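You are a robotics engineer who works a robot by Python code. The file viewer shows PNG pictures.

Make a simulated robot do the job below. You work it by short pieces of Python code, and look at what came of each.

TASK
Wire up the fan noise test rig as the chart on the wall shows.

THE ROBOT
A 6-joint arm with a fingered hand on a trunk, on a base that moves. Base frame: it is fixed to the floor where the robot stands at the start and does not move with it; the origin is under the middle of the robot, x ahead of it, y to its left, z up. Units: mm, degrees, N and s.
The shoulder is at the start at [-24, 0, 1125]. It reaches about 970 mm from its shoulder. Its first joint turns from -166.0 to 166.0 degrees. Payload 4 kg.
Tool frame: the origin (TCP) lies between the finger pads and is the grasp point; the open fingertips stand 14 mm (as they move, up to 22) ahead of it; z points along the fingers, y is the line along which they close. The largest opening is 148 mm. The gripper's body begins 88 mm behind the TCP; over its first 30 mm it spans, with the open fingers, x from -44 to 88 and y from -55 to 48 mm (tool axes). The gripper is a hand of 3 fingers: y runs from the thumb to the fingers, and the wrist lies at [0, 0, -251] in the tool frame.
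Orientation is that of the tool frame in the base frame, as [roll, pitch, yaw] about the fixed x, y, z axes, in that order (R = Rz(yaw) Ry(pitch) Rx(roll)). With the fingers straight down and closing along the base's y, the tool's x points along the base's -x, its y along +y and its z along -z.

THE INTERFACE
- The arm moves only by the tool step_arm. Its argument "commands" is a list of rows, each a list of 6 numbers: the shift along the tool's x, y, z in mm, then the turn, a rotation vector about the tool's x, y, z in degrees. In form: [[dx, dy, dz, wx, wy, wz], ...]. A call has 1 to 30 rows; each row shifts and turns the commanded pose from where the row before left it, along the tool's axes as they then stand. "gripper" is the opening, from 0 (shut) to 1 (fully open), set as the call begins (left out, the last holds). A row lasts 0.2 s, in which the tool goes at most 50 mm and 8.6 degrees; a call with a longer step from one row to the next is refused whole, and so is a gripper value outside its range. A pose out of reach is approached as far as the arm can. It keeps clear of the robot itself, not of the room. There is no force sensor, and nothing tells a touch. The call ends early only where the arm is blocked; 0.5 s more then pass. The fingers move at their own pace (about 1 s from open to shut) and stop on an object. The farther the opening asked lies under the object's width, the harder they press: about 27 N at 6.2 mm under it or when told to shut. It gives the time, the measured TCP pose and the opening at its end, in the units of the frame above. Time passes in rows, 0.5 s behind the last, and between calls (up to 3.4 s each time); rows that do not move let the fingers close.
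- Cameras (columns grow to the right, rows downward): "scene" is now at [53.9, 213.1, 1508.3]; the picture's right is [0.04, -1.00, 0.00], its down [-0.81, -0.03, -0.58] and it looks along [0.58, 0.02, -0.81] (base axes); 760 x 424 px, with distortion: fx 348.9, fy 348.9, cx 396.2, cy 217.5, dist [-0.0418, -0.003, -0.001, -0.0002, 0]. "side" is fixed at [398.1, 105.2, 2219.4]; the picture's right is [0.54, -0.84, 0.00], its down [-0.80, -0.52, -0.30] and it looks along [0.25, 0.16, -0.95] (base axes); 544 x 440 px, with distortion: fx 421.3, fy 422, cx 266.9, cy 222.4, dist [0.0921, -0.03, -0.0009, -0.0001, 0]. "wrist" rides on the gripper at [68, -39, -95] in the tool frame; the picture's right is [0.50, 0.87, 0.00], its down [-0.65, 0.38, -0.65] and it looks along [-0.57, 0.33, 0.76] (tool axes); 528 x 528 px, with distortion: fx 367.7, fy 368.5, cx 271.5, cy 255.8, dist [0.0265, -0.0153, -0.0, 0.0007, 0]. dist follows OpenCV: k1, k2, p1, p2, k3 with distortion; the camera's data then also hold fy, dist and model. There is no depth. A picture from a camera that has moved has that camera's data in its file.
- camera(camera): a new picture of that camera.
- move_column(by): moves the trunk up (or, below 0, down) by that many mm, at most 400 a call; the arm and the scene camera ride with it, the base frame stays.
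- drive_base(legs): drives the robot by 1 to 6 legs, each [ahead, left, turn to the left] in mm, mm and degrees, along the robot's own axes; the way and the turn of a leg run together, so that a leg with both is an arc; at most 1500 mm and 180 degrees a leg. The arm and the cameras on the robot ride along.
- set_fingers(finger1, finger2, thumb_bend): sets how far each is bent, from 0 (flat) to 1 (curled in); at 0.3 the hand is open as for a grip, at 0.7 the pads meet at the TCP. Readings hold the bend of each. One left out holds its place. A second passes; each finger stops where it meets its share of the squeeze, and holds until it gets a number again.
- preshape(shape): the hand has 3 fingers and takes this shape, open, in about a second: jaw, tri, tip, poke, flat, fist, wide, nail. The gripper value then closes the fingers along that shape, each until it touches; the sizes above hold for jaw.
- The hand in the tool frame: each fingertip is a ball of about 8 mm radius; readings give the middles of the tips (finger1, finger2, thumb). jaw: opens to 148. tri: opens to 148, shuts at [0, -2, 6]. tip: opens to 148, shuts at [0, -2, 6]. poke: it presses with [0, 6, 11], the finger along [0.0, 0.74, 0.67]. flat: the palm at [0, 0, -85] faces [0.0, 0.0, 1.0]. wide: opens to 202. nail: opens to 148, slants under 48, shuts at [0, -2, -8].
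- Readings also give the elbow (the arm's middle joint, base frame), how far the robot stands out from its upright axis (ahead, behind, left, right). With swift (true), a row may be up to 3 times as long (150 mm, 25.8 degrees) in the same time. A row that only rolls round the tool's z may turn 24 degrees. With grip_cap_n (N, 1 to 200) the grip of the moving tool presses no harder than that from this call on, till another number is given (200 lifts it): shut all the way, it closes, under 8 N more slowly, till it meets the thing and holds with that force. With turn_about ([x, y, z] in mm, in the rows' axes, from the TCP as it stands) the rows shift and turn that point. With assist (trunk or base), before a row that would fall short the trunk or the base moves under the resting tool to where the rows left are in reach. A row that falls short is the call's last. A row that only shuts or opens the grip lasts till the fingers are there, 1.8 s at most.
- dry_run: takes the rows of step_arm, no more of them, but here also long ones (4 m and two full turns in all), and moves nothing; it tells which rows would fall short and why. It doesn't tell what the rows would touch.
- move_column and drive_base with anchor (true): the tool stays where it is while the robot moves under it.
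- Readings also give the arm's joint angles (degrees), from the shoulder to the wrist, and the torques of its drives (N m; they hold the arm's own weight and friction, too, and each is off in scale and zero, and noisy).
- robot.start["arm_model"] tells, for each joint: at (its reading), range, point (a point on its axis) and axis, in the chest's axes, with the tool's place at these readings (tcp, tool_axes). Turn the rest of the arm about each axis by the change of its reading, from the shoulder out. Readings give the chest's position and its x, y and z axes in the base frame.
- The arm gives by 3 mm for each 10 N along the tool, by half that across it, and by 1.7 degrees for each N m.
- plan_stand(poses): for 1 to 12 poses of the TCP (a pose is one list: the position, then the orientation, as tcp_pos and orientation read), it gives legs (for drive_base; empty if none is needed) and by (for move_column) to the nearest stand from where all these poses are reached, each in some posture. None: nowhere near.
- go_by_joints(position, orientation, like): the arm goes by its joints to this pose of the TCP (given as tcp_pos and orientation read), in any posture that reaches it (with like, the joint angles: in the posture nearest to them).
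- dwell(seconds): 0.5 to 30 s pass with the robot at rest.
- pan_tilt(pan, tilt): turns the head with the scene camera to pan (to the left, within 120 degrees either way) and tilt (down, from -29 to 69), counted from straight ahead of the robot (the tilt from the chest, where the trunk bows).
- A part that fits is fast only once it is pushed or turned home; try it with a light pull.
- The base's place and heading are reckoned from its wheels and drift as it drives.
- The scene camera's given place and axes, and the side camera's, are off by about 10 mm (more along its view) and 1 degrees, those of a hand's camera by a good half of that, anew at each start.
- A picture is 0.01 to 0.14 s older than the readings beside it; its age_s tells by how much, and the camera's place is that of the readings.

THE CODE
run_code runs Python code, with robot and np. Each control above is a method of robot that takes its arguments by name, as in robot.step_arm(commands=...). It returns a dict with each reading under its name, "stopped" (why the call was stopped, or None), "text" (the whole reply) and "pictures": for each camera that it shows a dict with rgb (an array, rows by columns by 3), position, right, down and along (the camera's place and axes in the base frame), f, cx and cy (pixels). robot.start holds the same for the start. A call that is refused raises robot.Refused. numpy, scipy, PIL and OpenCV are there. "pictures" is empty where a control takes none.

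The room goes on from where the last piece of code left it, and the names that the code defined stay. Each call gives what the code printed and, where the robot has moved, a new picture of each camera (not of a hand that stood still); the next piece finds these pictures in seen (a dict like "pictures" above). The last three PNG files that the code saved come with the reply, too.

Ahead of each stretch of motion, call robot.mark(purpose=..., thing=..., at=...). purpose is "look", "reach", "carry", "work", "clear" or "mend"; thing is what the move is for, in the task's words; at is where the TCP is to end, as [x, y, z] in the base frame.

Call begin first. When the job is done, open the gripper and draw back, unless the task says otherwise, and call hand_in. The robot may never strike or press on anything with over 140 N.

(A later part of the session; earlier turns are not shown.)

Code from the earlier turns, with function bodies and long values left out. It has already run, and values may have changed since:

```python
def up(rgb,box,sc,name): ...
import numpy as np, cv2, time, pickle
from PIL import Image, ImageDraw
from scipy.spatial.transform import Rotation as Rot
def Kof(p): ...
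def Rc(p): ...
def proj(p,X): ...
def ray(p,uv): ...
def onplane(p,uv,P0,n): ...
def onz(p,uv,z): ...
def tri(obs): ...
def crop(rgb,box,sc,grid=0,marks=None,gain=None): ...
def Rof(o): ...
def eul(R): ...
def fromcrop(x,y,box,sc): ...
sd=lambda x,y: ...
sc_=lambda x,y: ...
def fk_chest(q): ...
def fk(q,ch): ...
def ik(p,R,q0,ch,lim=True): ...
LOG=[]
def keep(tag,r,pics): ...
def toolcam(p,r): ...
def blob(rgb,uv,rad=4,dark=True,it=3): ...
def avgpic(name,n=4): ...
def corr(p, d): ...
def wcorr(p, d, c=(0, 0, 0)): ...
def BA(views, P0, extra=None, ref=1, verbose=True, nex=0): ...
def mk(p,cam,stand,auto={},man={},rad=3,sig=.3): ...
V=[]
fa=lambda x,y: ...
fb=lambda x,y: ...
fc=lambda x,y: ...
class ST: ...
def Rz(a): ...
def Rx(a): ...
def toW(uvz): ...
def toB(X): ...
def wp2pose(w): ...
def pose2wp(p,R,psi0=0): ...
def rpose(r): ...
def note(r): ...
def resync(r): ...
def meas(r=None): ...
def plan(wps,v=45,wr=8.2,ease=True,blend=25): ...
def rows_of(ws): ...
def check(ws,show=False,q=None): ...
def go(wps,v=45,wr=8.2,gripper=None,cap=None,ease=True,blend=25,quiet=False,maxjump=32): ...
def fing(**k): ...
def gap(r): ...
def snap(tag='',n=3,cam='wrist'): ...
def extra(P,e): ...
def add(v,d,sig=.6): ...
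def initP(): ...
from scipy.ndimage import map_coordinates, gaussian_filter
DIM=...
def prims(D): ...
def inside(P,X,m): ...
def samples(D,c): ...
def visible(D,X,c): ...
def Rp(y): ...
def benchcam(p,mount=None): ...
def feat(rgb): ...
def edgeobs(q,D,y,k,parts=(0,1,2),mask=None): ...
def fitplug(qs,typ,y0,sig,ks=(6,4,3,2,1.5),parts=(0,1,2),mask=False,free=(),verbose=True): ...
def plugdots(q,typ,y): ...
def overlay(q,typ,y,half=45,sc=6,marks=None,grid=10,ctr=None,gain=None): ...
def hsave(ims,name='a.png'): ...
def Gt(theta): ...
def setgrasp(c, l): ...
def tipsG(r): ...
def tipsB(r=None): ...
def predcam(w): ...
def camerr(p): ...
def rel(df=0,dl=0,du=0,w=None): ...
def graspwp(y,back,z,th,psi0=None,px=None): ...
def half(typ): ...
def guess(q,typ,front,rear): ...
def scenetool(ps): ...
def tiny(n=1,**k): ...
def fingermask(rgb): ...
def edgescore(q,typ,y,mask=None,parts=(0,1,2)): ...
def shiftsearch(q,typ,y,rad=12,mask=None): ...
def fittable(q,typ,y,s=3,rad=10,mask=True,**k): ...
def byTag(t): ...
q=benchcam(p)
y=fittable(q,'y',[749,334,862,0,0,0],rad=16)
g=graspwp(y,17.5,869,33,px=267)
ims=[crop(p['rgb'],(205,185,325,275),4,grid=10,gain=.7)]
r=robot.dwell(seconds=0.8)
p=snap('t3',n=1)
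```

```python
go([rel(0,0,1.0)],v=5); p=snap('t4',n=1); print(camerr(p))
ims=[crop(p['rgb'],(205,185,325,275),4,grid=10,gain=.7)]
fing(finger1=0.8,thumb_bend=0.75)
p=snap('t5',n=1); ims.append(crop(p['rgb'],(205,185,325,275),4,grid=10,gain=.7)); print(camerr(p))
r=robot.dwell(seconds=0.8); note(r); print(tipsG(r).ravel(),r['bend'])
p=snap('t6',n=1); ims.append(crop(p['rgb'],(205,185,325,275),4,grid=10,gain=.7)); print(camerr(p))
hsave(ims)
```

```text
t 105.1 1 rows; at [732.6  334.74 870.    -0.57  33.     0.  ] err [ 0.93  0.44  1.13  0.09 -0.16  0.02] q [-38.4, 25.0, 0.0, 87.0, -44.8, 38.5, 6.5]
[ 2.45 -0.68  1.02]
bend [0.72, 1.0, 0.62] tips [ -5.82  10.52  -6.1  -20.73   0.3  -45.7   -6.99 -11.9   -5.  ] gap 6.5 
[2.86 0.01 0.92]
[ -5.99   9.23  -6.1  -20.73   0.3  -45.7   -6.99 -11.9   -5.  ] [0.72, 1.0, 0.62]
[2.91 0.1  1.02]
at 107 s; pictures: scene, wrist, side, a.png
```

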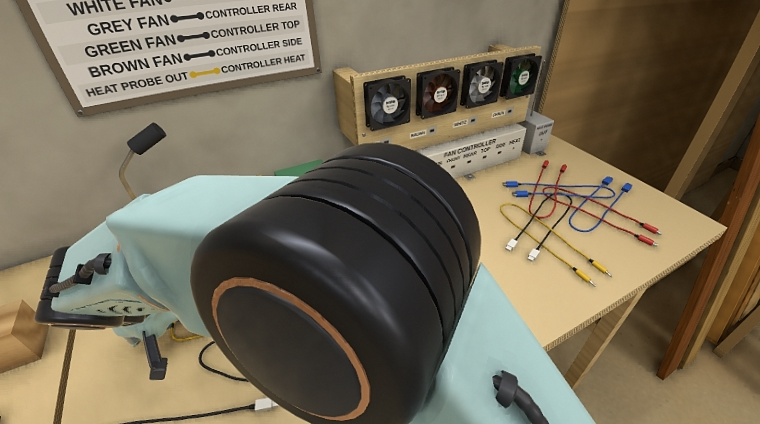

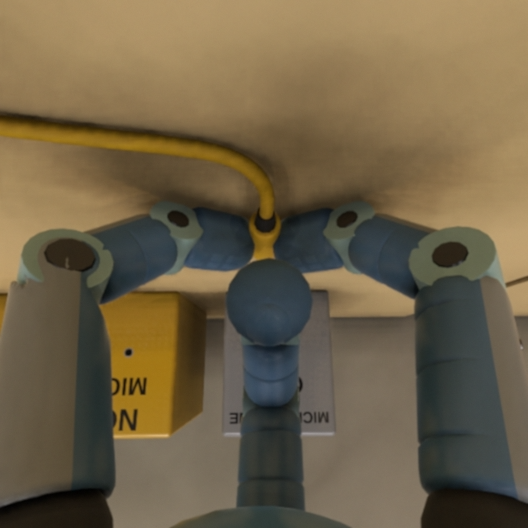

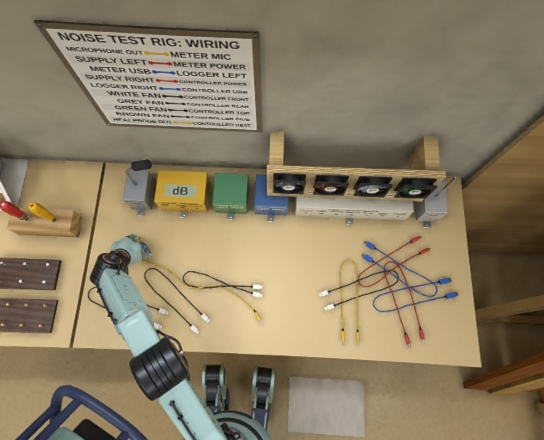

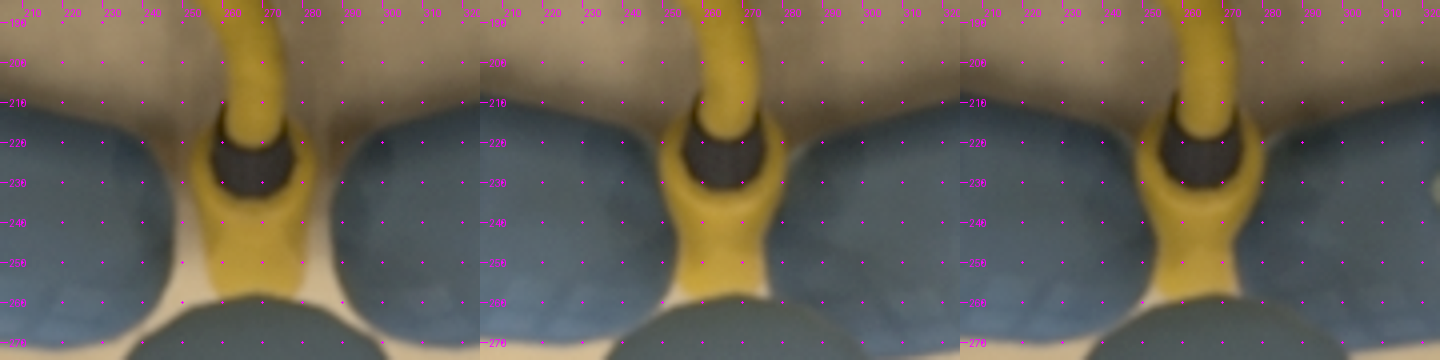

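```python
robot.mark(purpose="carry",thing="yellow plug to MICROPHONE OUT",at=toW([745,338,900]).tolist())
go([rel(0,0,12)],v=8); p=snap('t7',n=1); print(tipsG(ST.r).ravel())
ims=[crop(p['rgb'],(205,185,325,275),4,grid=10,gain=.7)]
if gap(ST.r)>3:
    go([[750,338,903,0,33]],v=12); p=snap('t8',n=2); print(tipsG(ST.r).ravel())
    ims.append(crop(p['rgb'],(205,185,325,275),4,grid=10,gain=.7))
hsave(ims)
```

```text
t 108.2 3 rows; at [732.6  334.74 882.    -0.57  33.     0.  ] err [ 1.34 -0.62 -0.07  0.09 -0.16  0.02] q [-38.6, 24.2, 0.0, 86.2, -43.5, 39.7, 4.9]
[ -5.99   9.23  -6.1  -20.73   0.3  -45.7   -6.81 -13.39  -3.6 ]
t 109.8 4 rows; at [750. 338. 903.   0.  33.   0.] err [ 0.95  0.    0.9  -0.13 -0.03  0.03] q [-38.0, 25.1, 0.0, 80.8, -39.6, 42.4, -0.8]
[ -5.99   9.23  -6.1  -20.73   0.3  -45.7   -6.81 -13.39  -3.6 ]
at 110 s; pictures: scene, wrist, side, a.png
```

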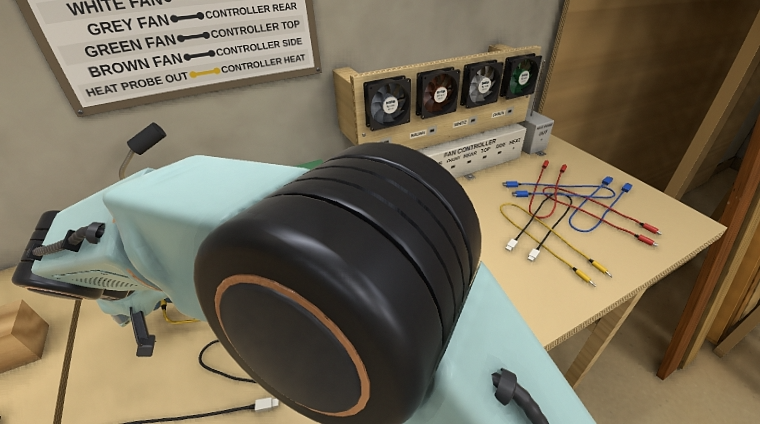

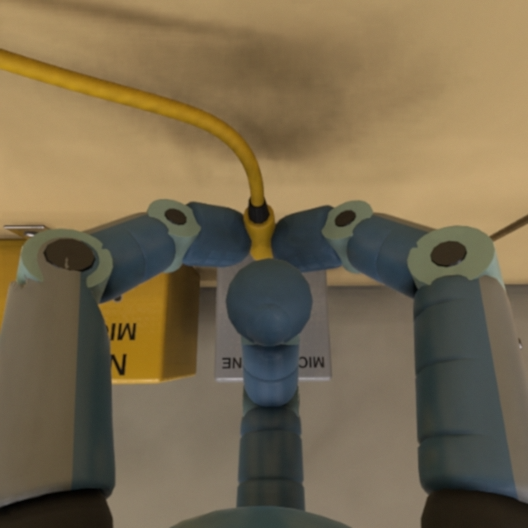

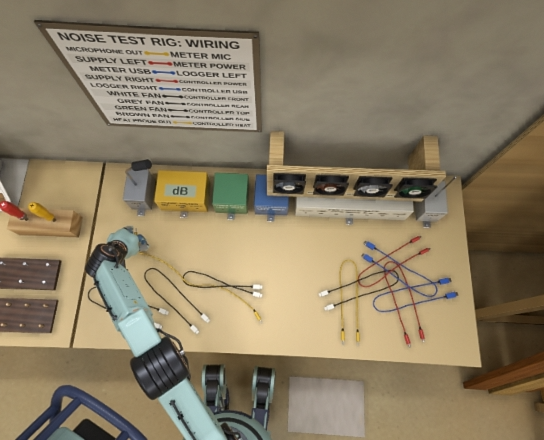

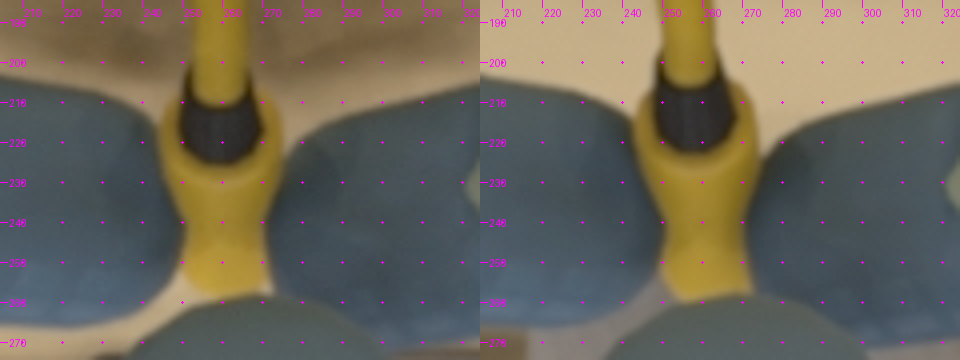

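```python
r=robot.dwell(seconds=2); note(r); p=snap('t9',n=3); print(tipsG(r).ravel())
ims=[]
for t,y0 in (('t6',[750,334.6,862.3,0,0,0]),('t7',[750,333,874,2,5,0]),('t8',[767,336,895,2,7,0]),('t9',[767,336,895,2,7,0])):
    L=byTag(t); q=benchcam(L['pics']['wrist']); y0=np.array(y0,float)
    d,c=shiftsearch(q,'y',y0,10,fingermask(q['rgb'])); X=onplane(q,[c,c+d],y0[:3],q['along']); y0[:3]+=X[1]-X[0]
    yy=fitplug(q,'y',y0,[1.5,3,3,6,8,.01],mask=True,ks=(3,3,2,1.5)); ims.append(overlay(q,'y',yy,(30,42),6,gain=.8,ctr=(260,230))); print(L['w'])
hsave(ims)
```

```text
[ -5.99   9.23  -6.1  -20.73   0.3  -45.7   -6.81 -13.39  -3.6 ]
fit y [750.51 333.05 861.8   -2.56  -1.23   0.  ] +- [1.62 0.46 0.53 0.92 0.59 0.01] n [69] med 0.35 
[732.6  334.74 870.    -0.57  33.     0.  ]
fit y [750.26 331.85 873.64  -0.91   3.13  -0.  ] +- [1.3  0.24 0.43 0.51 0.62 0.01] n [71] med 0.35 
[732.6  334.74 882.    -0.57  33.     0.  ]
fit y [767.87 335.81 895.96   0.88   6.77  -0.  ] +- [1.72 0.25 0.54 0.53 0.86 0.01] n [65] med 0.34 
[750. 338. 903.   0.  33.   0.]
fit y [768.72 335.86 895.8    0.83   7.21  -0.  ] +- [2.79 0.27 0.77 0.55 1.1  0.01] n [63] med 0.46 
[750. 338. 903.   0.  33.   0.]
at 112 s; pictures: scene, wrist, side, a.png
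```

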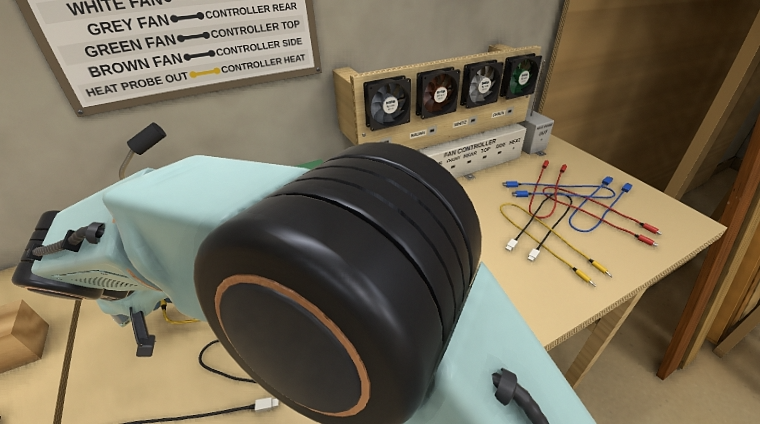

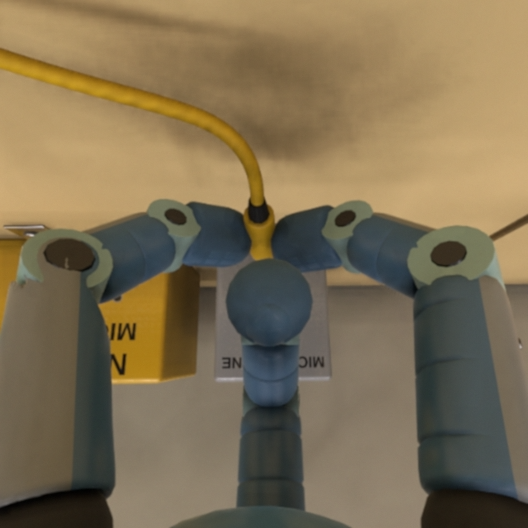

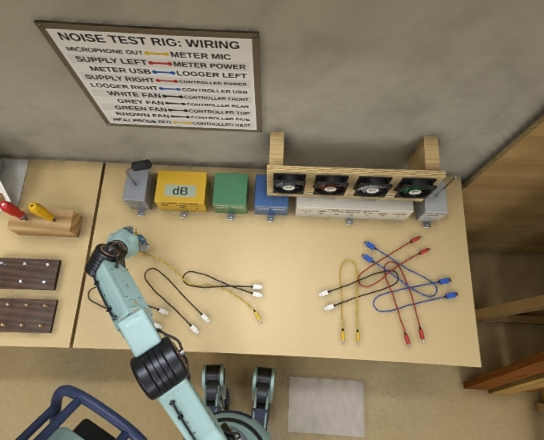

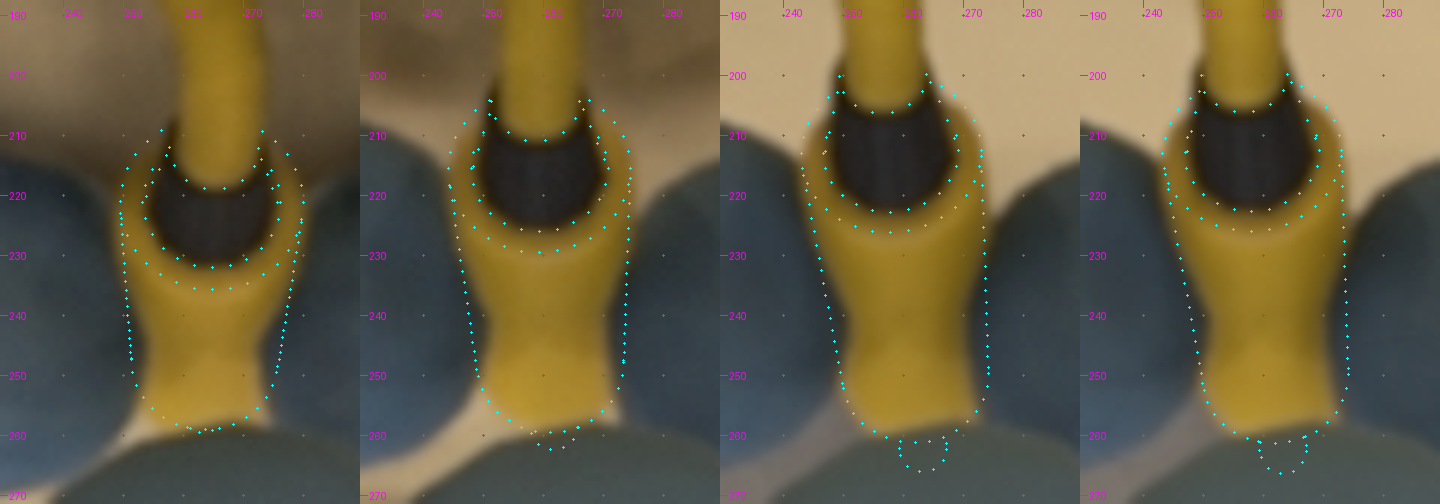

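```python
libr=r'''
def rectify(q,u,v0,v1,z0,z1,sc=6):
    vv,zz=np.meshgrid(np.arange(v1,v0,-1/sc),np.arange(z1,z0,-1/sc))
    uv=proj(q,np.c_[np.full(vv.size,u),vv.ravel(),zz.ravel()]).reshape(*vv.shape,2).astype(np.float32)
    return cv2.remap(q['rgb'],uv[...,0],uv[...,1],cv2.INTER_CUBIC)
def rectim(q,u,v0,v1,z0,z1,sc=6,grid=10,marks=()):
    im=Image.fromarray(rectify(q,u,v0,v1,z0,z1,sc));d=ImageDraw.Draw(im)
    for v in range(int(np.ceil(v0/grid)*grid),int(v1),grid):
        X=(v1-v)*sc; d.text((X+1,0),str(v),fill=(255,0,255))
        for z in range(int(np.ceil(z0/grid)*grid),int(z1),grid): Y=(z1-z)*sc; d.ellipse([X-1,Y-1,X+1,Y+1],fill=(255,0,255))
    for z in range(int(np.ceil(z0/grid)*grid),int(z1),grid): d.text((0,(z1-z)*sc-5),str(z),fill=(255,0,255))
    for v,z in marks: X=(v1-v)*sc;Y=(z1-z)*sc;d.line([X-5,Y,X+5,Y],fill=(0,255,0));d.line([X,Y-5,X,Y+5],fill=(0,255,0))
    return im
'''
open('libr.py','w').write(libr); exec(libr)
V=V[:11]
V.append(mk(byTag('carry1')['pics']['wrist'],'wrist',1,dict(mic=(151.5,425.5)),dict(scr_mic=(174,353)),rad=7))
V.append(mk(byTag('regrip')['pics']['wrist'],'wrist',1,dict(m_mic=(132,318)),rad=6))
V.append(mk(byTag('t3')['pics']['wrist'],'wrist',1,dict(m_mic=(129.5,354)),rad=6))
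for v in V[11:]: print(v['obs'])
for v in V[11:]:
    q=benchcam(v['p'])
    for k,(uv,_) in v['obs'].items(): print(k,onplane(q,uv,[860.5,0,0],[1,0,0]))
hsave([rectim(benchcam(byTag(t)['pics']['wrist']),860.5,v0,v1,850,950,4.5) for t,v0,v1 in (('carry1',300,380),('t3',230,380),('t9',300,380))])
```

```text
{'mic': (array([150.72, 424.94]), 0.3), 'scr_mic': (array([174., 353.]), 0.7)}
{'m_mic': (array([131.85, 317.43]), 0.3)}
{'m_mic': (array([129.2 , 353.57]), 0.3)}
mic [[860.5  339.15 895.41]]
scr_mic [[860.5  342.92 850.08]]
m_mic [[860.5  243.06 896.11]]
m_mic [[860.5  242.9  896.63]]
at 112 s; pictures: a.png
```

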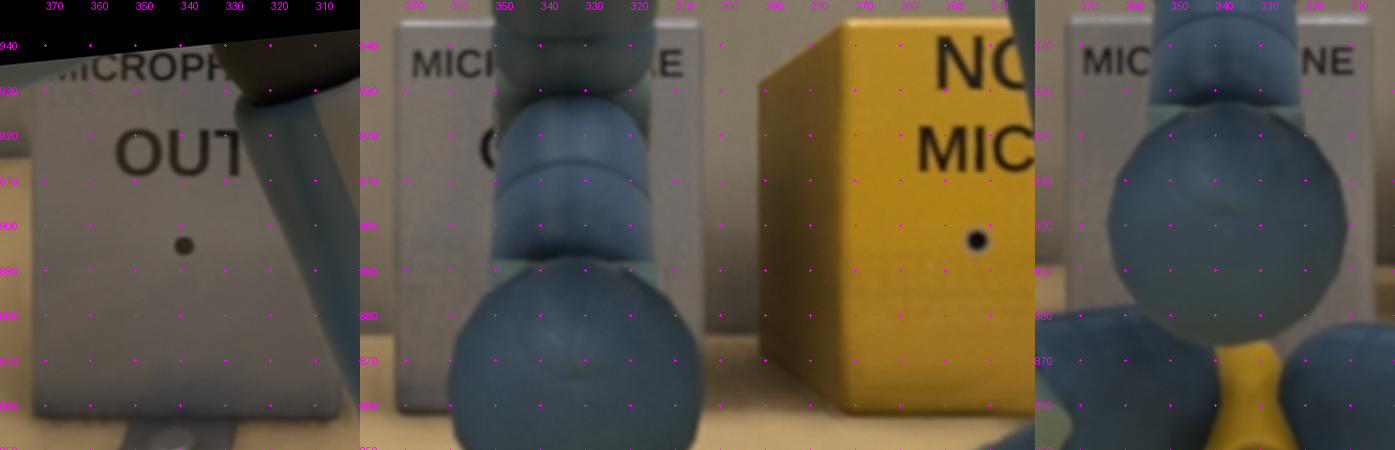

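```python
libh=r'''
def inhand(p,typ,ytool,sig=(1.5,3,3,6,8,4),rad=8,verbose=True):
    # ytool: previous plug pose relative to the camera (R,t); returns bench pose and new relative pose
    q=benchcam(p); Rq=Rc(q); R=Rq@ytool[0]; t=q['position']+Rq@ytool[1]
    e=Rot.from_matrix(R).as_euler('ZYX',degrees=True); y0=np.r_[t,e[0],-e[1],e[2]]; sig=np.array(sig,float)
    if DIM[typ]['kind']=='r': y0[5]=0; sig[5]=.01
    if rad:
        d,c=shiftsearch(q,typ,y0,rad,fingermask(q['rgb'])); X=onplane(q,[c,c+d],y0[:3],q['along']); y0[:3]+=X[1]-X[0]
    y=fitplug(q,typ,y0,sig,mask=True,ks=(3,3,2,1.5),verbose=verbose)
    return q,y,(Rq.T@Rp(y),Rq.T@(y[:3]-q['position']))
def torel(q,y): Rq=Rc(q); return (Rq.T@Rp(y),Rq.T@(y[:3]-q['position']))
def tipof(typ,y): return y[:3]+DIM[typ]['Lp']*Rp(y)[:,0]
'''
open('libh.py','w').write(libh); exec(libh)
H=torel(q,yy)
robot.mark(purpose="carry",thing="yellow plug to MICROPHONE OUT",at=toW([805,340,902]).tolist())
go([[800,340,902,0,40]],v=20); p=snap('i1',n=3); print(tipsG(ST.r).ravel(),camerr(p))
q,y,H2=inhand(p,'y',H); print(tipof('y',y))
hsave([overlay(q,'y',y,(45,50),7,gain=.8,ctr=(262,232),marks=proj(q,[[860.5,338.8,896.2]]))])
```

```text
t 113.6 5 rows; at [800. 340. 902.   0.  40.   0.] err [ 0.66  0.82  0.52 -0.11  0.03 -0.08] q [-36.5, 29.5, 0.0, 75.7, -48.1, 38.7, 4.3]
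[ -5.99   9.23  -6.1  -20.73   0.3  -45.7   -6.81 -13.39  -3.6 ] [3.21 0.09 1.06]
fit y [832.9  338.62 929.27   1.32  14.41   0.  ] +- [1.5  3.   3.   6.   8.   0.01] n [0] med 0.00 
[845.17 338.9  932.43]
at 114 s; pictures: scene, wrist, side, a.png
```

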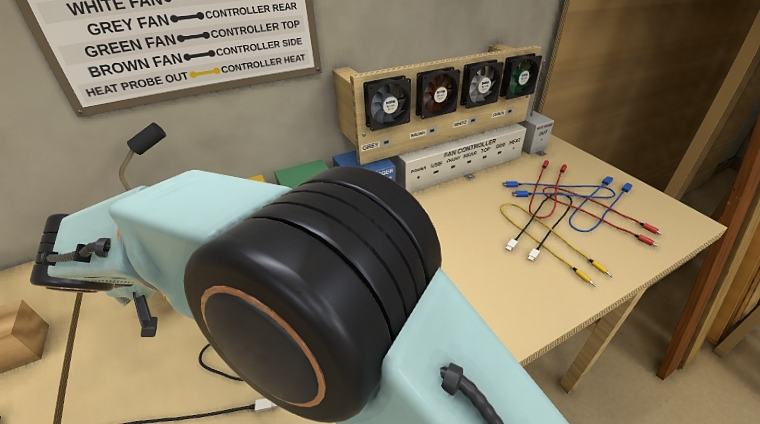

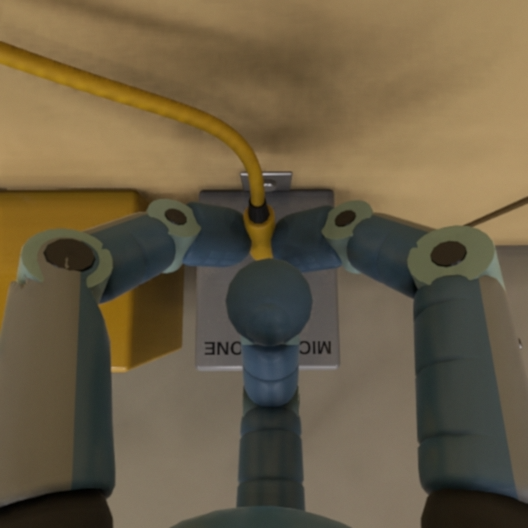

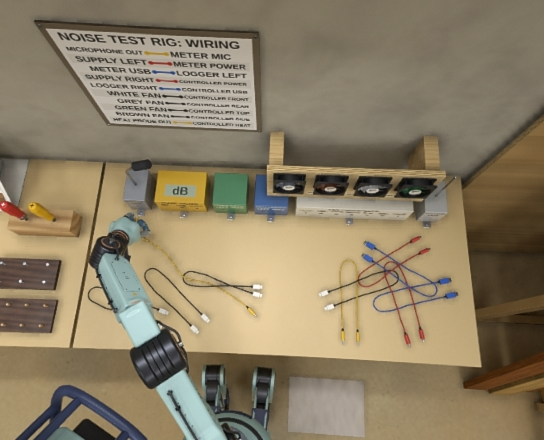

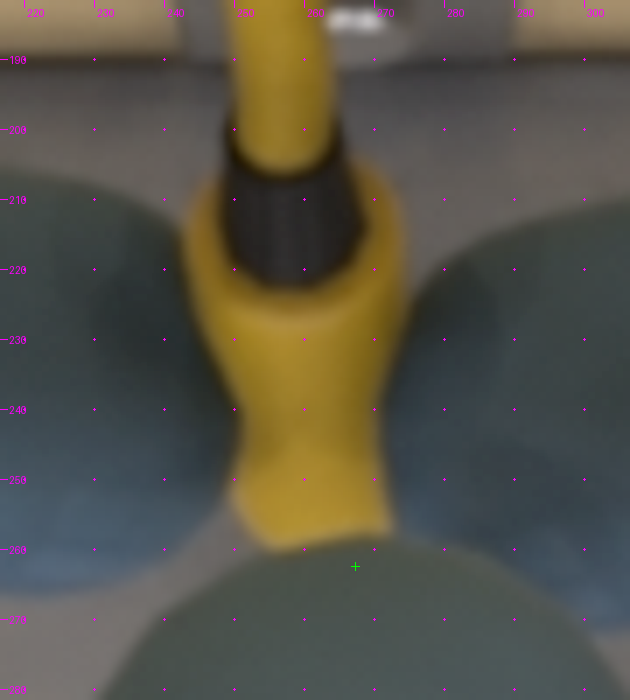

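```python
H=torel(benchcam(byTag('t9')['pics']['wrist']),yy)
q,y,H=inhand(p,'y',H,rad=0); print(tipof('y',y))
def edge1(prof,x,x0,w=3):
    g=np.linalg.norm(np.gradient(gaussian_filter(prof,(2,0)),axis=0),axis=1); m=abs(x-x0)<w; g=g*m; i=g.argmax(); k=(abs(x-x[i])<.8); ww=np.clip(g-.5*g[i],0,None)*k
    return (ww*x).sum()/ww.sum()
def micface(q,u=860.5):
    v0,v1,z0,z1,sc=295,382,850,955,8; L=feat(rectify(q,u,v0,v1,z0,z1,sc)); vv=np.arange(v1,v0,-1/sc); zz=np.arange(z1,z0,-1/sc)
    rows=(zz>908)&(zz<928); pr=L[rows].mean(0); a,b=edge1(pr,vv,372.7),edge1(pr,vv,304.5)
    cols=((vv>363)&(vv<370))|((vv>307)&(vv<314)); pr=L[:,cols].mean(1); return a,b,edge1(pr,zz,946.5),edge1(pr,zz,858)
for t in ('regrip','t3','t6','t9','i1'):
    qq=benchcam(byTag(t)['pics']['wrist']); e=micface(qq); print(t,np.array(e),(e[0]+e[1])/2,e[0]-e[1],e[2]-e[3],qq['position'])
```

```text
fit y [821.12 337.29 896.86   0.72  14.38  -0.  ] +- [1.3  0.26 0.38 0.54 0.81 0.01] n [65] med 0.33 
[833.4  337.44 900.01]
regrip [373.49 304.23 943.9  860.54] 338.86179393978864 69.25668913314433 83.3558756523804 [611.53 337.03 925.43]
t3 [372.6  303.71 944.06 857.57] 338.1520230600039 68.88784031208496 86.49850875514312 [617.85 336.38 902.95]
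t6 [372.57 303.77 943.7  857.11] 338.16879441436373 68.79955694849912 86.5818882135344 [618.17 337.12 903.14]
t9 [373.49 305.12 944.72 859.63] 339.30161350978244 68.36704301751428 85.0904794139193 [634.67 339.55 936.65]
i1 [372.4  304.59 944.56 858.82] 338.4941294712874 67.8137946210411 85.74070427457752 [682.82 341.22 920.61]
at 114 s; pictures: none, as the robot has not moved
```

```python
def rectmask(q,u,v0,v1,z0,z1,sc):
    m=fingermask(q['rgb']); m=cv2.dilate(m.astype(np.uint8),np.ones((5,5),np.uint8))
    return rectify({**q,'rgb':(1-m)*255},u,v0,v1,z0,z1,sc)>250
def match(qa,qb,u,v,z,hv=6,hz=5,rad=4,sc=8):
    A=rectify(qa,u,v-hv,v+hv,z-hz,z+hz,sc).astype(np.float32).mean(2); Bi=rectify(qb,u,v-hv-rad,v+hv+rad,z-hz-rad,z+hz+rad,sc).astype(np.float32).mean(2)
    R=cv2.matchTemplate(Bi,A,cv2.TM_CCOEFF_NORMED); j,i=np.unravel_index(R.argmax(),R.shape)
    return np.array([v+rad-i/sc,z+rad-j/sc]),R.max()
qa=benchcam(byTag('t3')['pics']['wrist'])
for t in ('regrip','t9','i1'):
    qb=benchcam(byTag(t)['pics']['wrist'])
    a,ca=match(qa,qb,860.5,364,935.5,6,5); b,cb=match(qa,qb,860.5,310.5,935.5,3.5,5)
    k=(a[0]-b[0])/53.5; Da=860.5-qa['position'][0]; Db=860.5-qb['position'][0]
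    print(t,a,b,ca,cb,'scale',k,'d',(1-k)/(k/Db-1/Da))
```

```text
regrip [364.75 935.12] [310.88 935.12] 0.9862245 0.99011046 scale 1.0070093457943925 d 91.70604206622734
t9 [364.88 936.12] [311.38 936.  ] 0.9887194 0.98886395 scale 1.0 d 0.0
i1 [364.   935.88] [310.88 935.88] 0.97253424 0.97670734 scale 0.9929906542056075 d 4.775934650037217
at 114 s; pictures: none, as the robot has not moved
```

```python
liba=r'''
def retarget(typ,y,tip,ang=(0,0,0),err=(0,0,0)):
    # waypoint that takes the plug (pose y, as seen) to tip position and yaw/pitch/roll
    R0=Rp(y); R1=Rp(np.r_[0,0,0,ang])
    if DIM[typ]['kind']=='r':
        a,b=R0[:,0],R1[:,0]; ax=np.cross(a,b); dR=Rot.from_rotvec(ax/max(np.linalg.norm(ax),1e-9)*np.arccos(np.clip(a@b,-1,1))).as_matrix()
    else: dR=R1@R0.T
    err=np.array(err,float); pB=toB(ST.p)+err; p2=np.array(tip,float)+dR@(pB-tipof(typ,y))-err
    Z=Rz(ST.ang); return pose2wp(toW(p2),Z@dR@Z.T@ST.R,ST.w[3])
'''
open('liba.py','w').write(liba); exec(liba)
w=retarget('y',y,[852,338.3,897.2],(0,0.5,0),err=camerr(p)); print(w)
robot.mark(purpose="carry",thing="yellow plug to MICROPHONE OUT",at=toW(w[:3]).tolist())
go([w],v=15); p=snap('i2',n=3); print(camerr(p))
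q,y,H=inhand(p,'y',H,rad=0); print(tipof('y',y))
hsave([overlay(q,'y',y,(45,50),6,gain=.8,ctr=(262,232),marks=proj(q,[[865,338.3,897.2]])),rectim(q,865,295,382,850,955,5.7)])
```

```text
[820.25 341.22 906.34  -0.7   26.12  -0.08]
t 114.7 4 rows; at [820.25 341.22 906.34  -0.7   26.12  -0.08] err [-0.09  0.37 -0.12  0.09 -0.1  -0.05] q [-33.4, 39.3, 0.0, 50.9, -23.6, 58.3, -20.3]
[0.84 0.47 0.87]
fit y [837.13 339.02 896.84   0.46   2.48  -0.  ] +- [1.28 0.32 0.64 0.64 0.9  0.01] n [60] med 0.29 
[849.8  339.12 897.39]
at 115 s; pictures: scene, wrist, side, a.png
```

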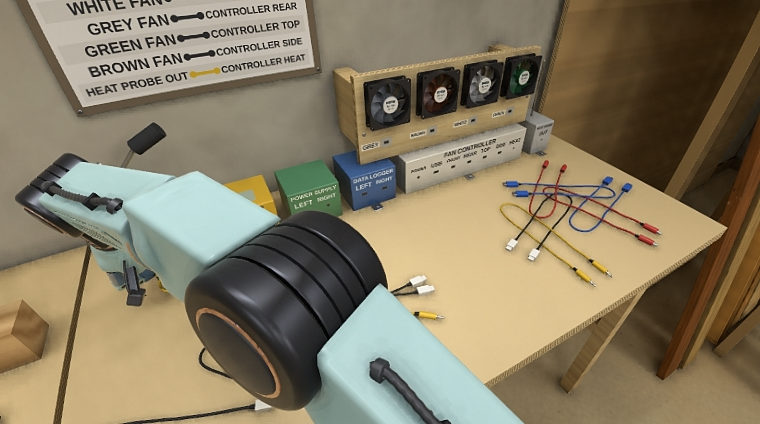

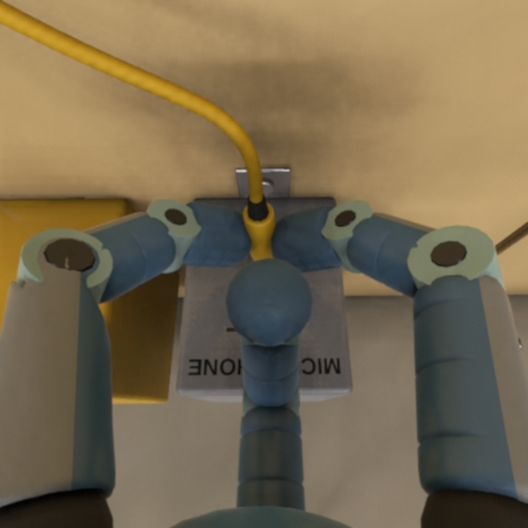

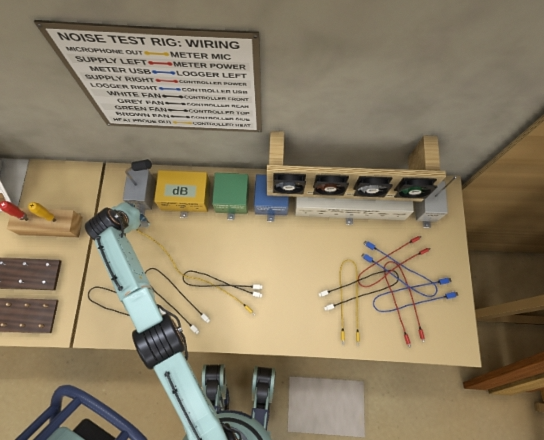

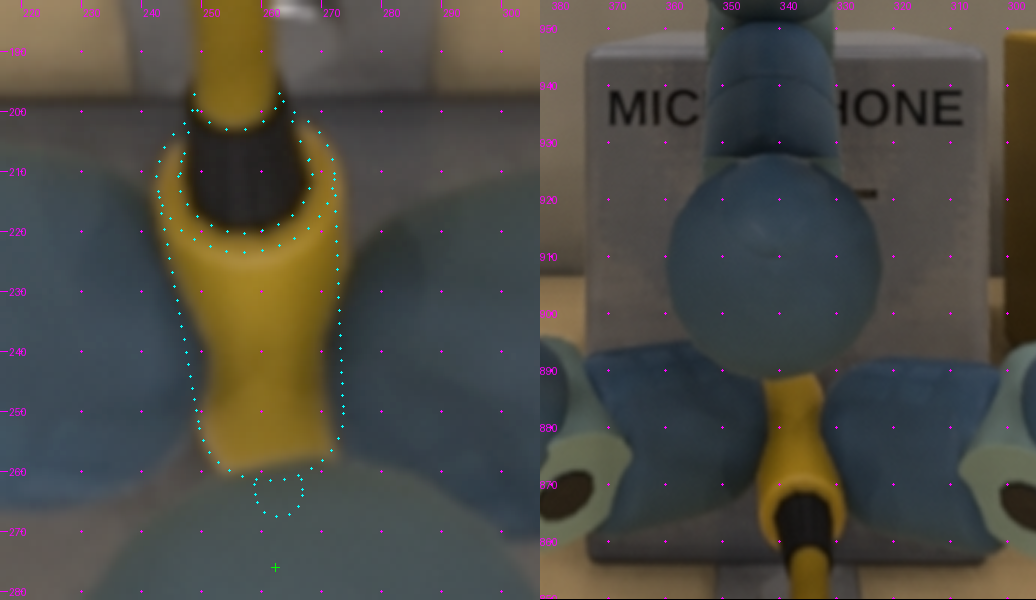

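```python
w=ST.w+[0,-0.4,-1.6,0,0,0]
robot.mark(purpose="work",thing="yellow plug into MICROPHONE OUT",at=toW(w[:3]+[18,0,0]).tolist())
go([w+[8,0,0,0,0,0],w+[18,0,0,0,0,0]],v=[8,3]); p=snap('i3',n=3); print(camerr(p),tipsG(ST.r).ravel(),ST.r['joint torques'])
q,y,H=inhand(p,'y',H,rad=5); print(tipof('y',y))
hsave([overlay(q,'y',y,(45,50),6,gain=.8,ctr=(262,232),marks=proj(q,[[863,338.7,896.6]])),rectim(q,863,295,382,850,955,5.7)])
```

```text
t 116.4 6 rows; at [838.25 340.82 904.74  -0.7   26.12  -0.08] err [-2.49  1.08  2.4   0.1   0.97  0.14] q [-32.7, 42.1, 0.0, 45.8, -23.3, 59.4, -21.7]
[-1.99  0.33  0.77] [ -7.07   8.35  -5.1  -25.1   -0.87 -50.    -6.81 -13.39  -3.6 ] [1.37, -23.59, 0.79, -10.17, -1.35, -2.44, -0.04]
fit y [847.66 338.7  895.8   -0.84  -2.62   0.  ] +- [2.5  0.29 1.   0.63 0.89 0.01] n [47] med 0.20 
[860.32 338.51 895.22]
at 116 s; pictures: scene, wrist, side, a.png
```

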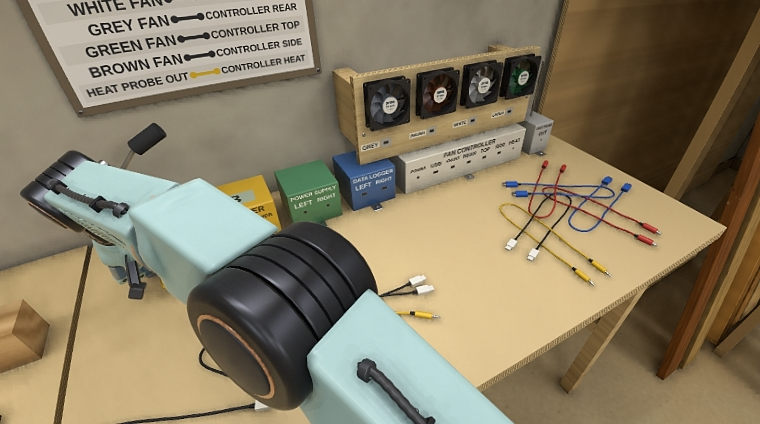

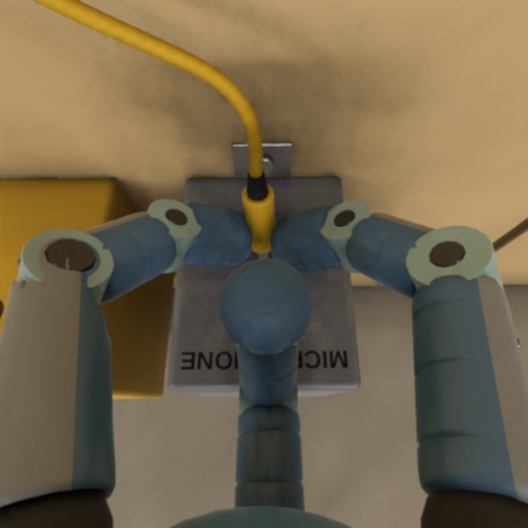

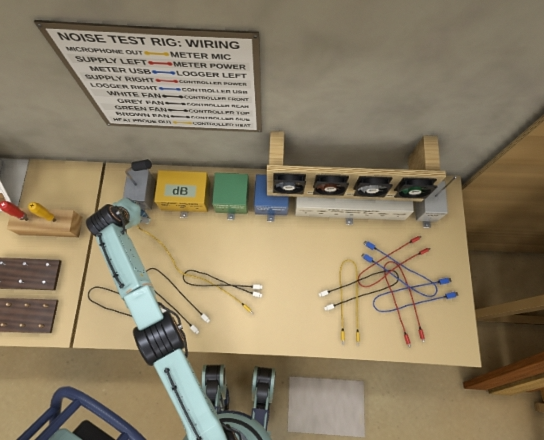

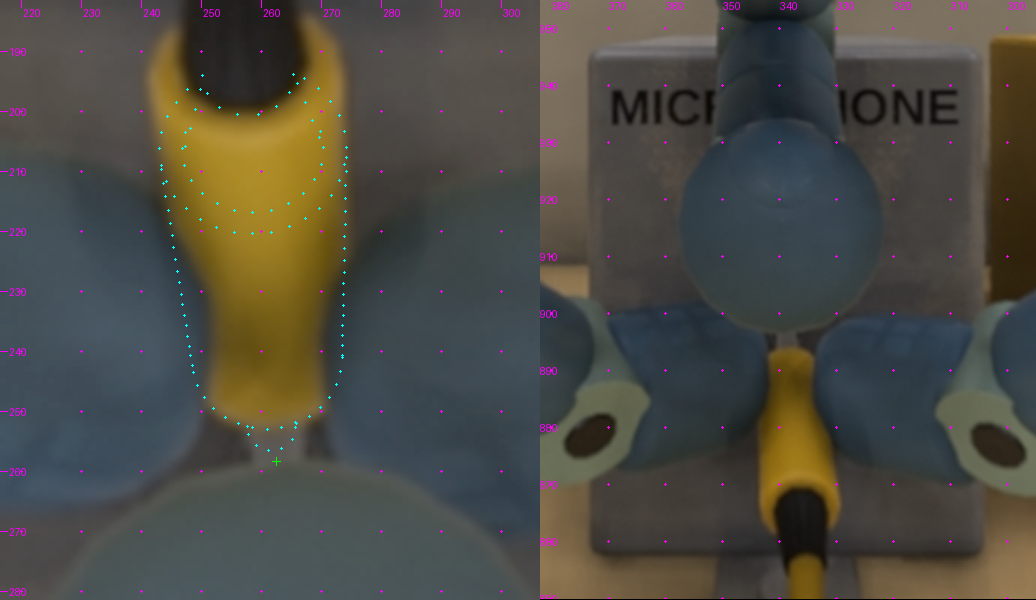

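```python
q=benchcam(p); best=None
for pit in (6,11,16):
    X=onplane(q,[(257.5,191)],[819,0,0],[1,0,0])[0]; y0=np.r_[X+28.3*np.array([np.cos(np.radians(pit)),0,np.sin(np.radians(pit))]),0,pit,0]
    y=fitplug(q,'y',y0,[4,3,3,6,8,.01],mask=True,ks=(5,4,3,2,1.5)); print(tipof('y',y))
qa=benchcam(byTag('t3')['pics']['wrist'])
for t in ('i1','i2','i3'):
    qb=benchcam(byTag(t)['pics']['wrist'])
    a,ca=match(qa,qb,862,364,935.5,6,5); b,cb=match(qa,qb,862,310.5,935.5,3.5,5)
    k=(a[0]-b[0])/53.5; Da=862-qa['position'][0]; Db=862-qb['position'][0]
    print(t,a,b,ca,cb,'scale',k,'d',(1-k)/(k/Db-1/Da))
hsave([overlay(q,'y',y,(45,55),7,gain=.7,ctr=(262,225),marks=proj(q,[[862,338.7,896.6]]))])
```

```text
fit y [847.86 338.96 896.22   0.74  10.66  -0.  ] +- [2.41 0.24 0.95 0.51 1.33 0.01] n [72] med 0.49 
[860.31 339.12 898.56]
fit y [846.7  338.99 896.68   0.66   9.96  -0.  ] +- [2.13 0.23 0.85 0.5  1.18 0.01] n [70] med 0.38 
[859.18 339.14 898.87]
fit y [845.5  339.28 900.76   1.24  16.26  -0.  ] +- [1.57 0.4  1.25 0.89 1.99 0.01] n [58] med 0.24 
[857.67 339.55 904.31]
i1 [364.   935.75] [310.75 935.88] 0.9716876 0.975589 scale 0.9953271028037384 d 3.2023463780762116
i2 [364.88 935.88] [310.88 935.75] 0.96141034 0.97614163 scale 1.0093457943925233 d -3.771833043408395
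i3 [364.75 935.75] [311.12 935.62] 0.95356447 0.96026456 scale 1.0023364485981308 d -0.7421183216291375
at 116 s; pictures: a.png
```

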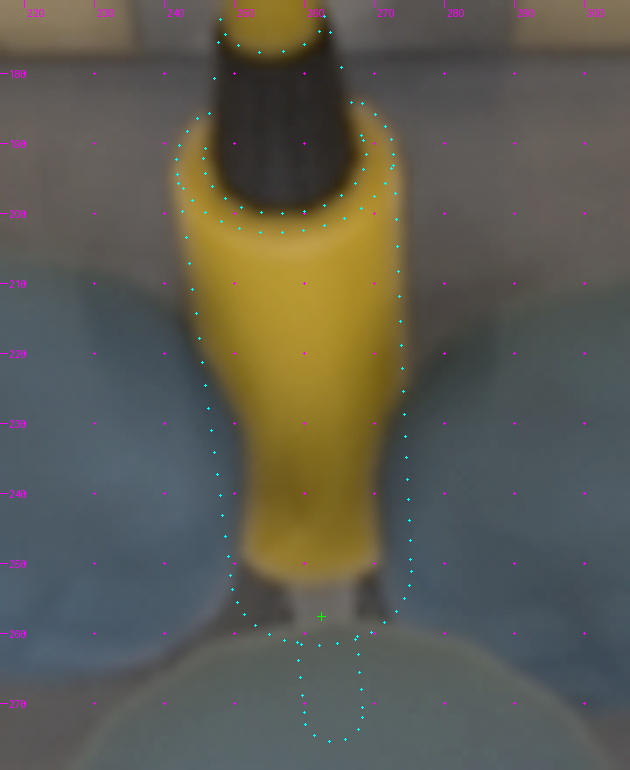

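```python
robot.mark(purpose="mend",thing="yellow plug for MICROPHONE OUT",at=toW([750,339,872]).tolist())
go([[815,340.8,904,-0.7,26],[750,339,885,0,26],[750,339,872,0,26]],v=[15,30,8])
p=snap('dn2',n=1); print(camerr(p))
fing(finger1=0.66)
go([rel(-3,0,26)],v=20,cap=200,quiet=True)
r=robot.preshape(shape='jaw'); note(r)
r=robot.step_arm(commands=[[0]*6],gripper=(2*14.5-16)/148); note(r); print(tipsG(r).ravel())
fing(finger1=0.655,finger2=1.0)
setgrasp([-7,0,5.8],[0,1,0]); print(ST.w)
p=snap('rg2',n=2); q=benchcam(p)
hsave([crop(p['rgb'],(185,120,345,275),5,grid=10,gain=.8)])
```

```text
t 118.3 8 rows; at [750. 339. 872.   0.  26.   0.] err [ 0.64 -0.08  3.43 -0.23 -0.05  0.13] q [-36.3, 29.1, 0.0, 75.9, -30.1, 46.2, -9.1]
[ 1.36 -0.37  2.89]
bend [0.68, 1.0, 0.62] tips [ -8.9   14.38  -0.5  -23.72  -0.28 -46.9   -7.03 -13.38  -3.9 ] gap 12.0 
[ -6.85  10.54   5.2   12.66  -0.27   4.4   -7.22 -12.11   4.5 ]
bend [0.65, 0.91, 0.67] tips [ -8.92  14.15   5.7  -22.     0.69 -28.1   -6.85 -11.86   6.  ] gap 10.1 
[753.05 339.   885.6   -0.    26.     0.  ]
at 126 s; pictures: scene, wrist, side, a.png
```

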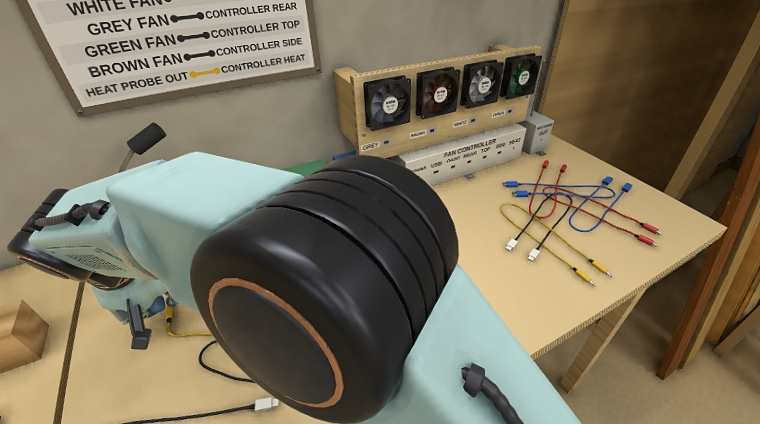

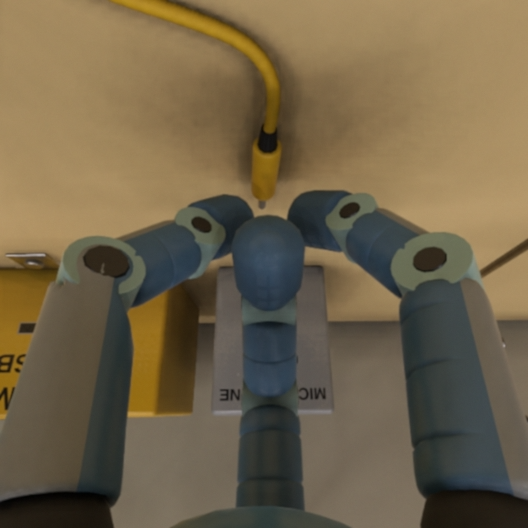

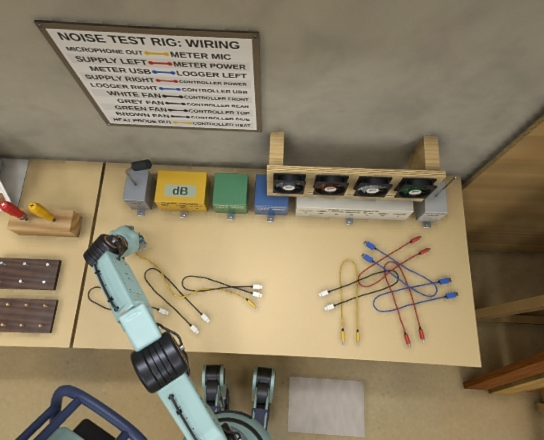

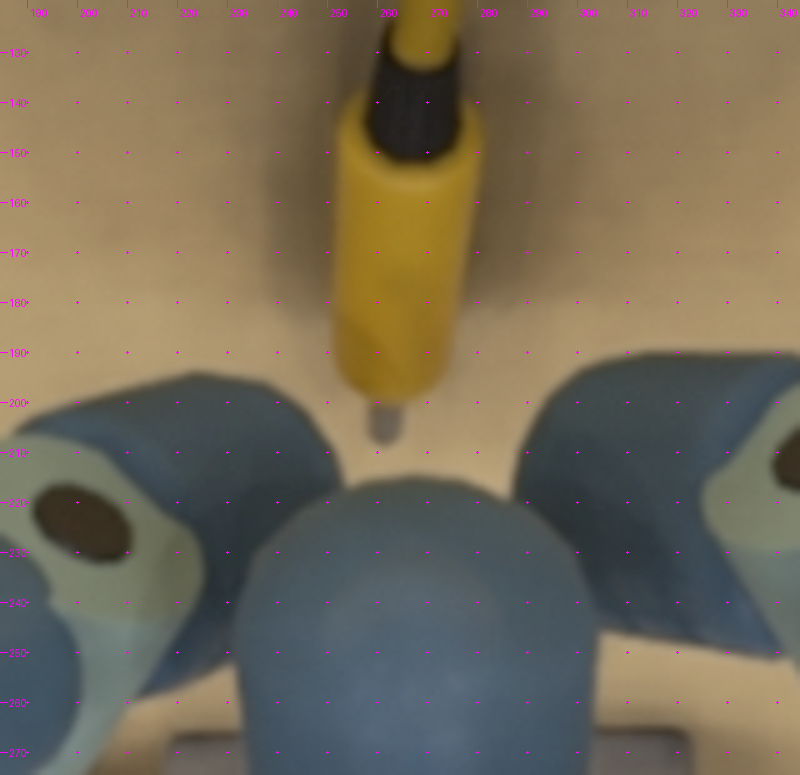

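```python
y=fittable(q,'y',guess(q,'y',(263,190),(267,144)))
fing(finger1=0.664)
g=graspwp(y,19,870.3,38,px=267.5); print(g)
robot.mark(purpose="reach",thing="yellow cable's first plug",at=toW(g[:3]).tolist())
go([g+[0,0,8,0,0,0],g],v=[12,6],cap=5); p=snap('u1',n=2); print(camerr(p),tipsG(ST.r).ravel(),ST.r['joint torques'])
q=benchcam(p); y=fittable(q,'y',y,rad=5)
ims=[overlay(q,'y',y,(50,45),5,ctr=(267,225),gain=.8)]
fing(finger1=0.74)
p=snap('u2',n=1); ims.append(crop(p['rgb'],(217,180,317,270),5,grid=10,gain=.8)); print(camerr(p))
r=robot.dwell(seconds=0.6); note(r); print(tipsG(r).ravel(),r['bend'])
p=snap('u3',n=1); ims.append(crop(p['rgb'],(217,180,317,270),5,grid=10,gain=.8)); print(camerr(p))
hsave(ims)
```

```text
fit y [763.43 336.21 862.2   -4.52  -0.64  -0.  ] +- [0.63 0.12 0.33 0.31 0.6  0.01] n [107] med 0.19 
bend [0.66, 1.0, 0.35] tips [ -8.09  13.79   6.1  -20.53  -0.16 -44.7   -6.85 -11.86   6.  ] gap 9.7 
[744.47 337.46 870.3   -4.52  38.     0.  ]
t 128.7 5 rows; at [744.47 337.46 870.3   -4.52  38.     0.  ] err [ 0.86  1.4   1.22 -0.15 -0.12  0.05] q [-40.5, 24.8, 0.0, 87.7, -54.9, 40.3, 19.4]
[2.74 1.32 0.63] [ -8.09  13.79   6.1  -20.53   0.65 -45.6   -6.85 -11.86   6.  ] [-2.46, -20.02, 0.76, -7.2, -0.24, -0.25, -0.06]
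fit y [763.84 337.47 862.3   -4.48   0.05  -0.  ] +- [1.1  0.2  0.31 0.41 0.32 0.01] n [85] med 0.22 
bend [0.72, 1.0, 0.35] tips [ -1.3    3.75   2.   -20.53   0.65 -45.6   -7.64 -13.03   7.4 ] gap 2.7 
[2.78 1.19 0.83]
[ -1.04  -0.21   0.2  -20.53   0.65 -45.6   -7.64 -13.03   7.4 ] [0.74, 1.0, 0.35]
[2.83 1.27 0.73]
at 131 s; pictures: scene, wrist, side, a.png
```

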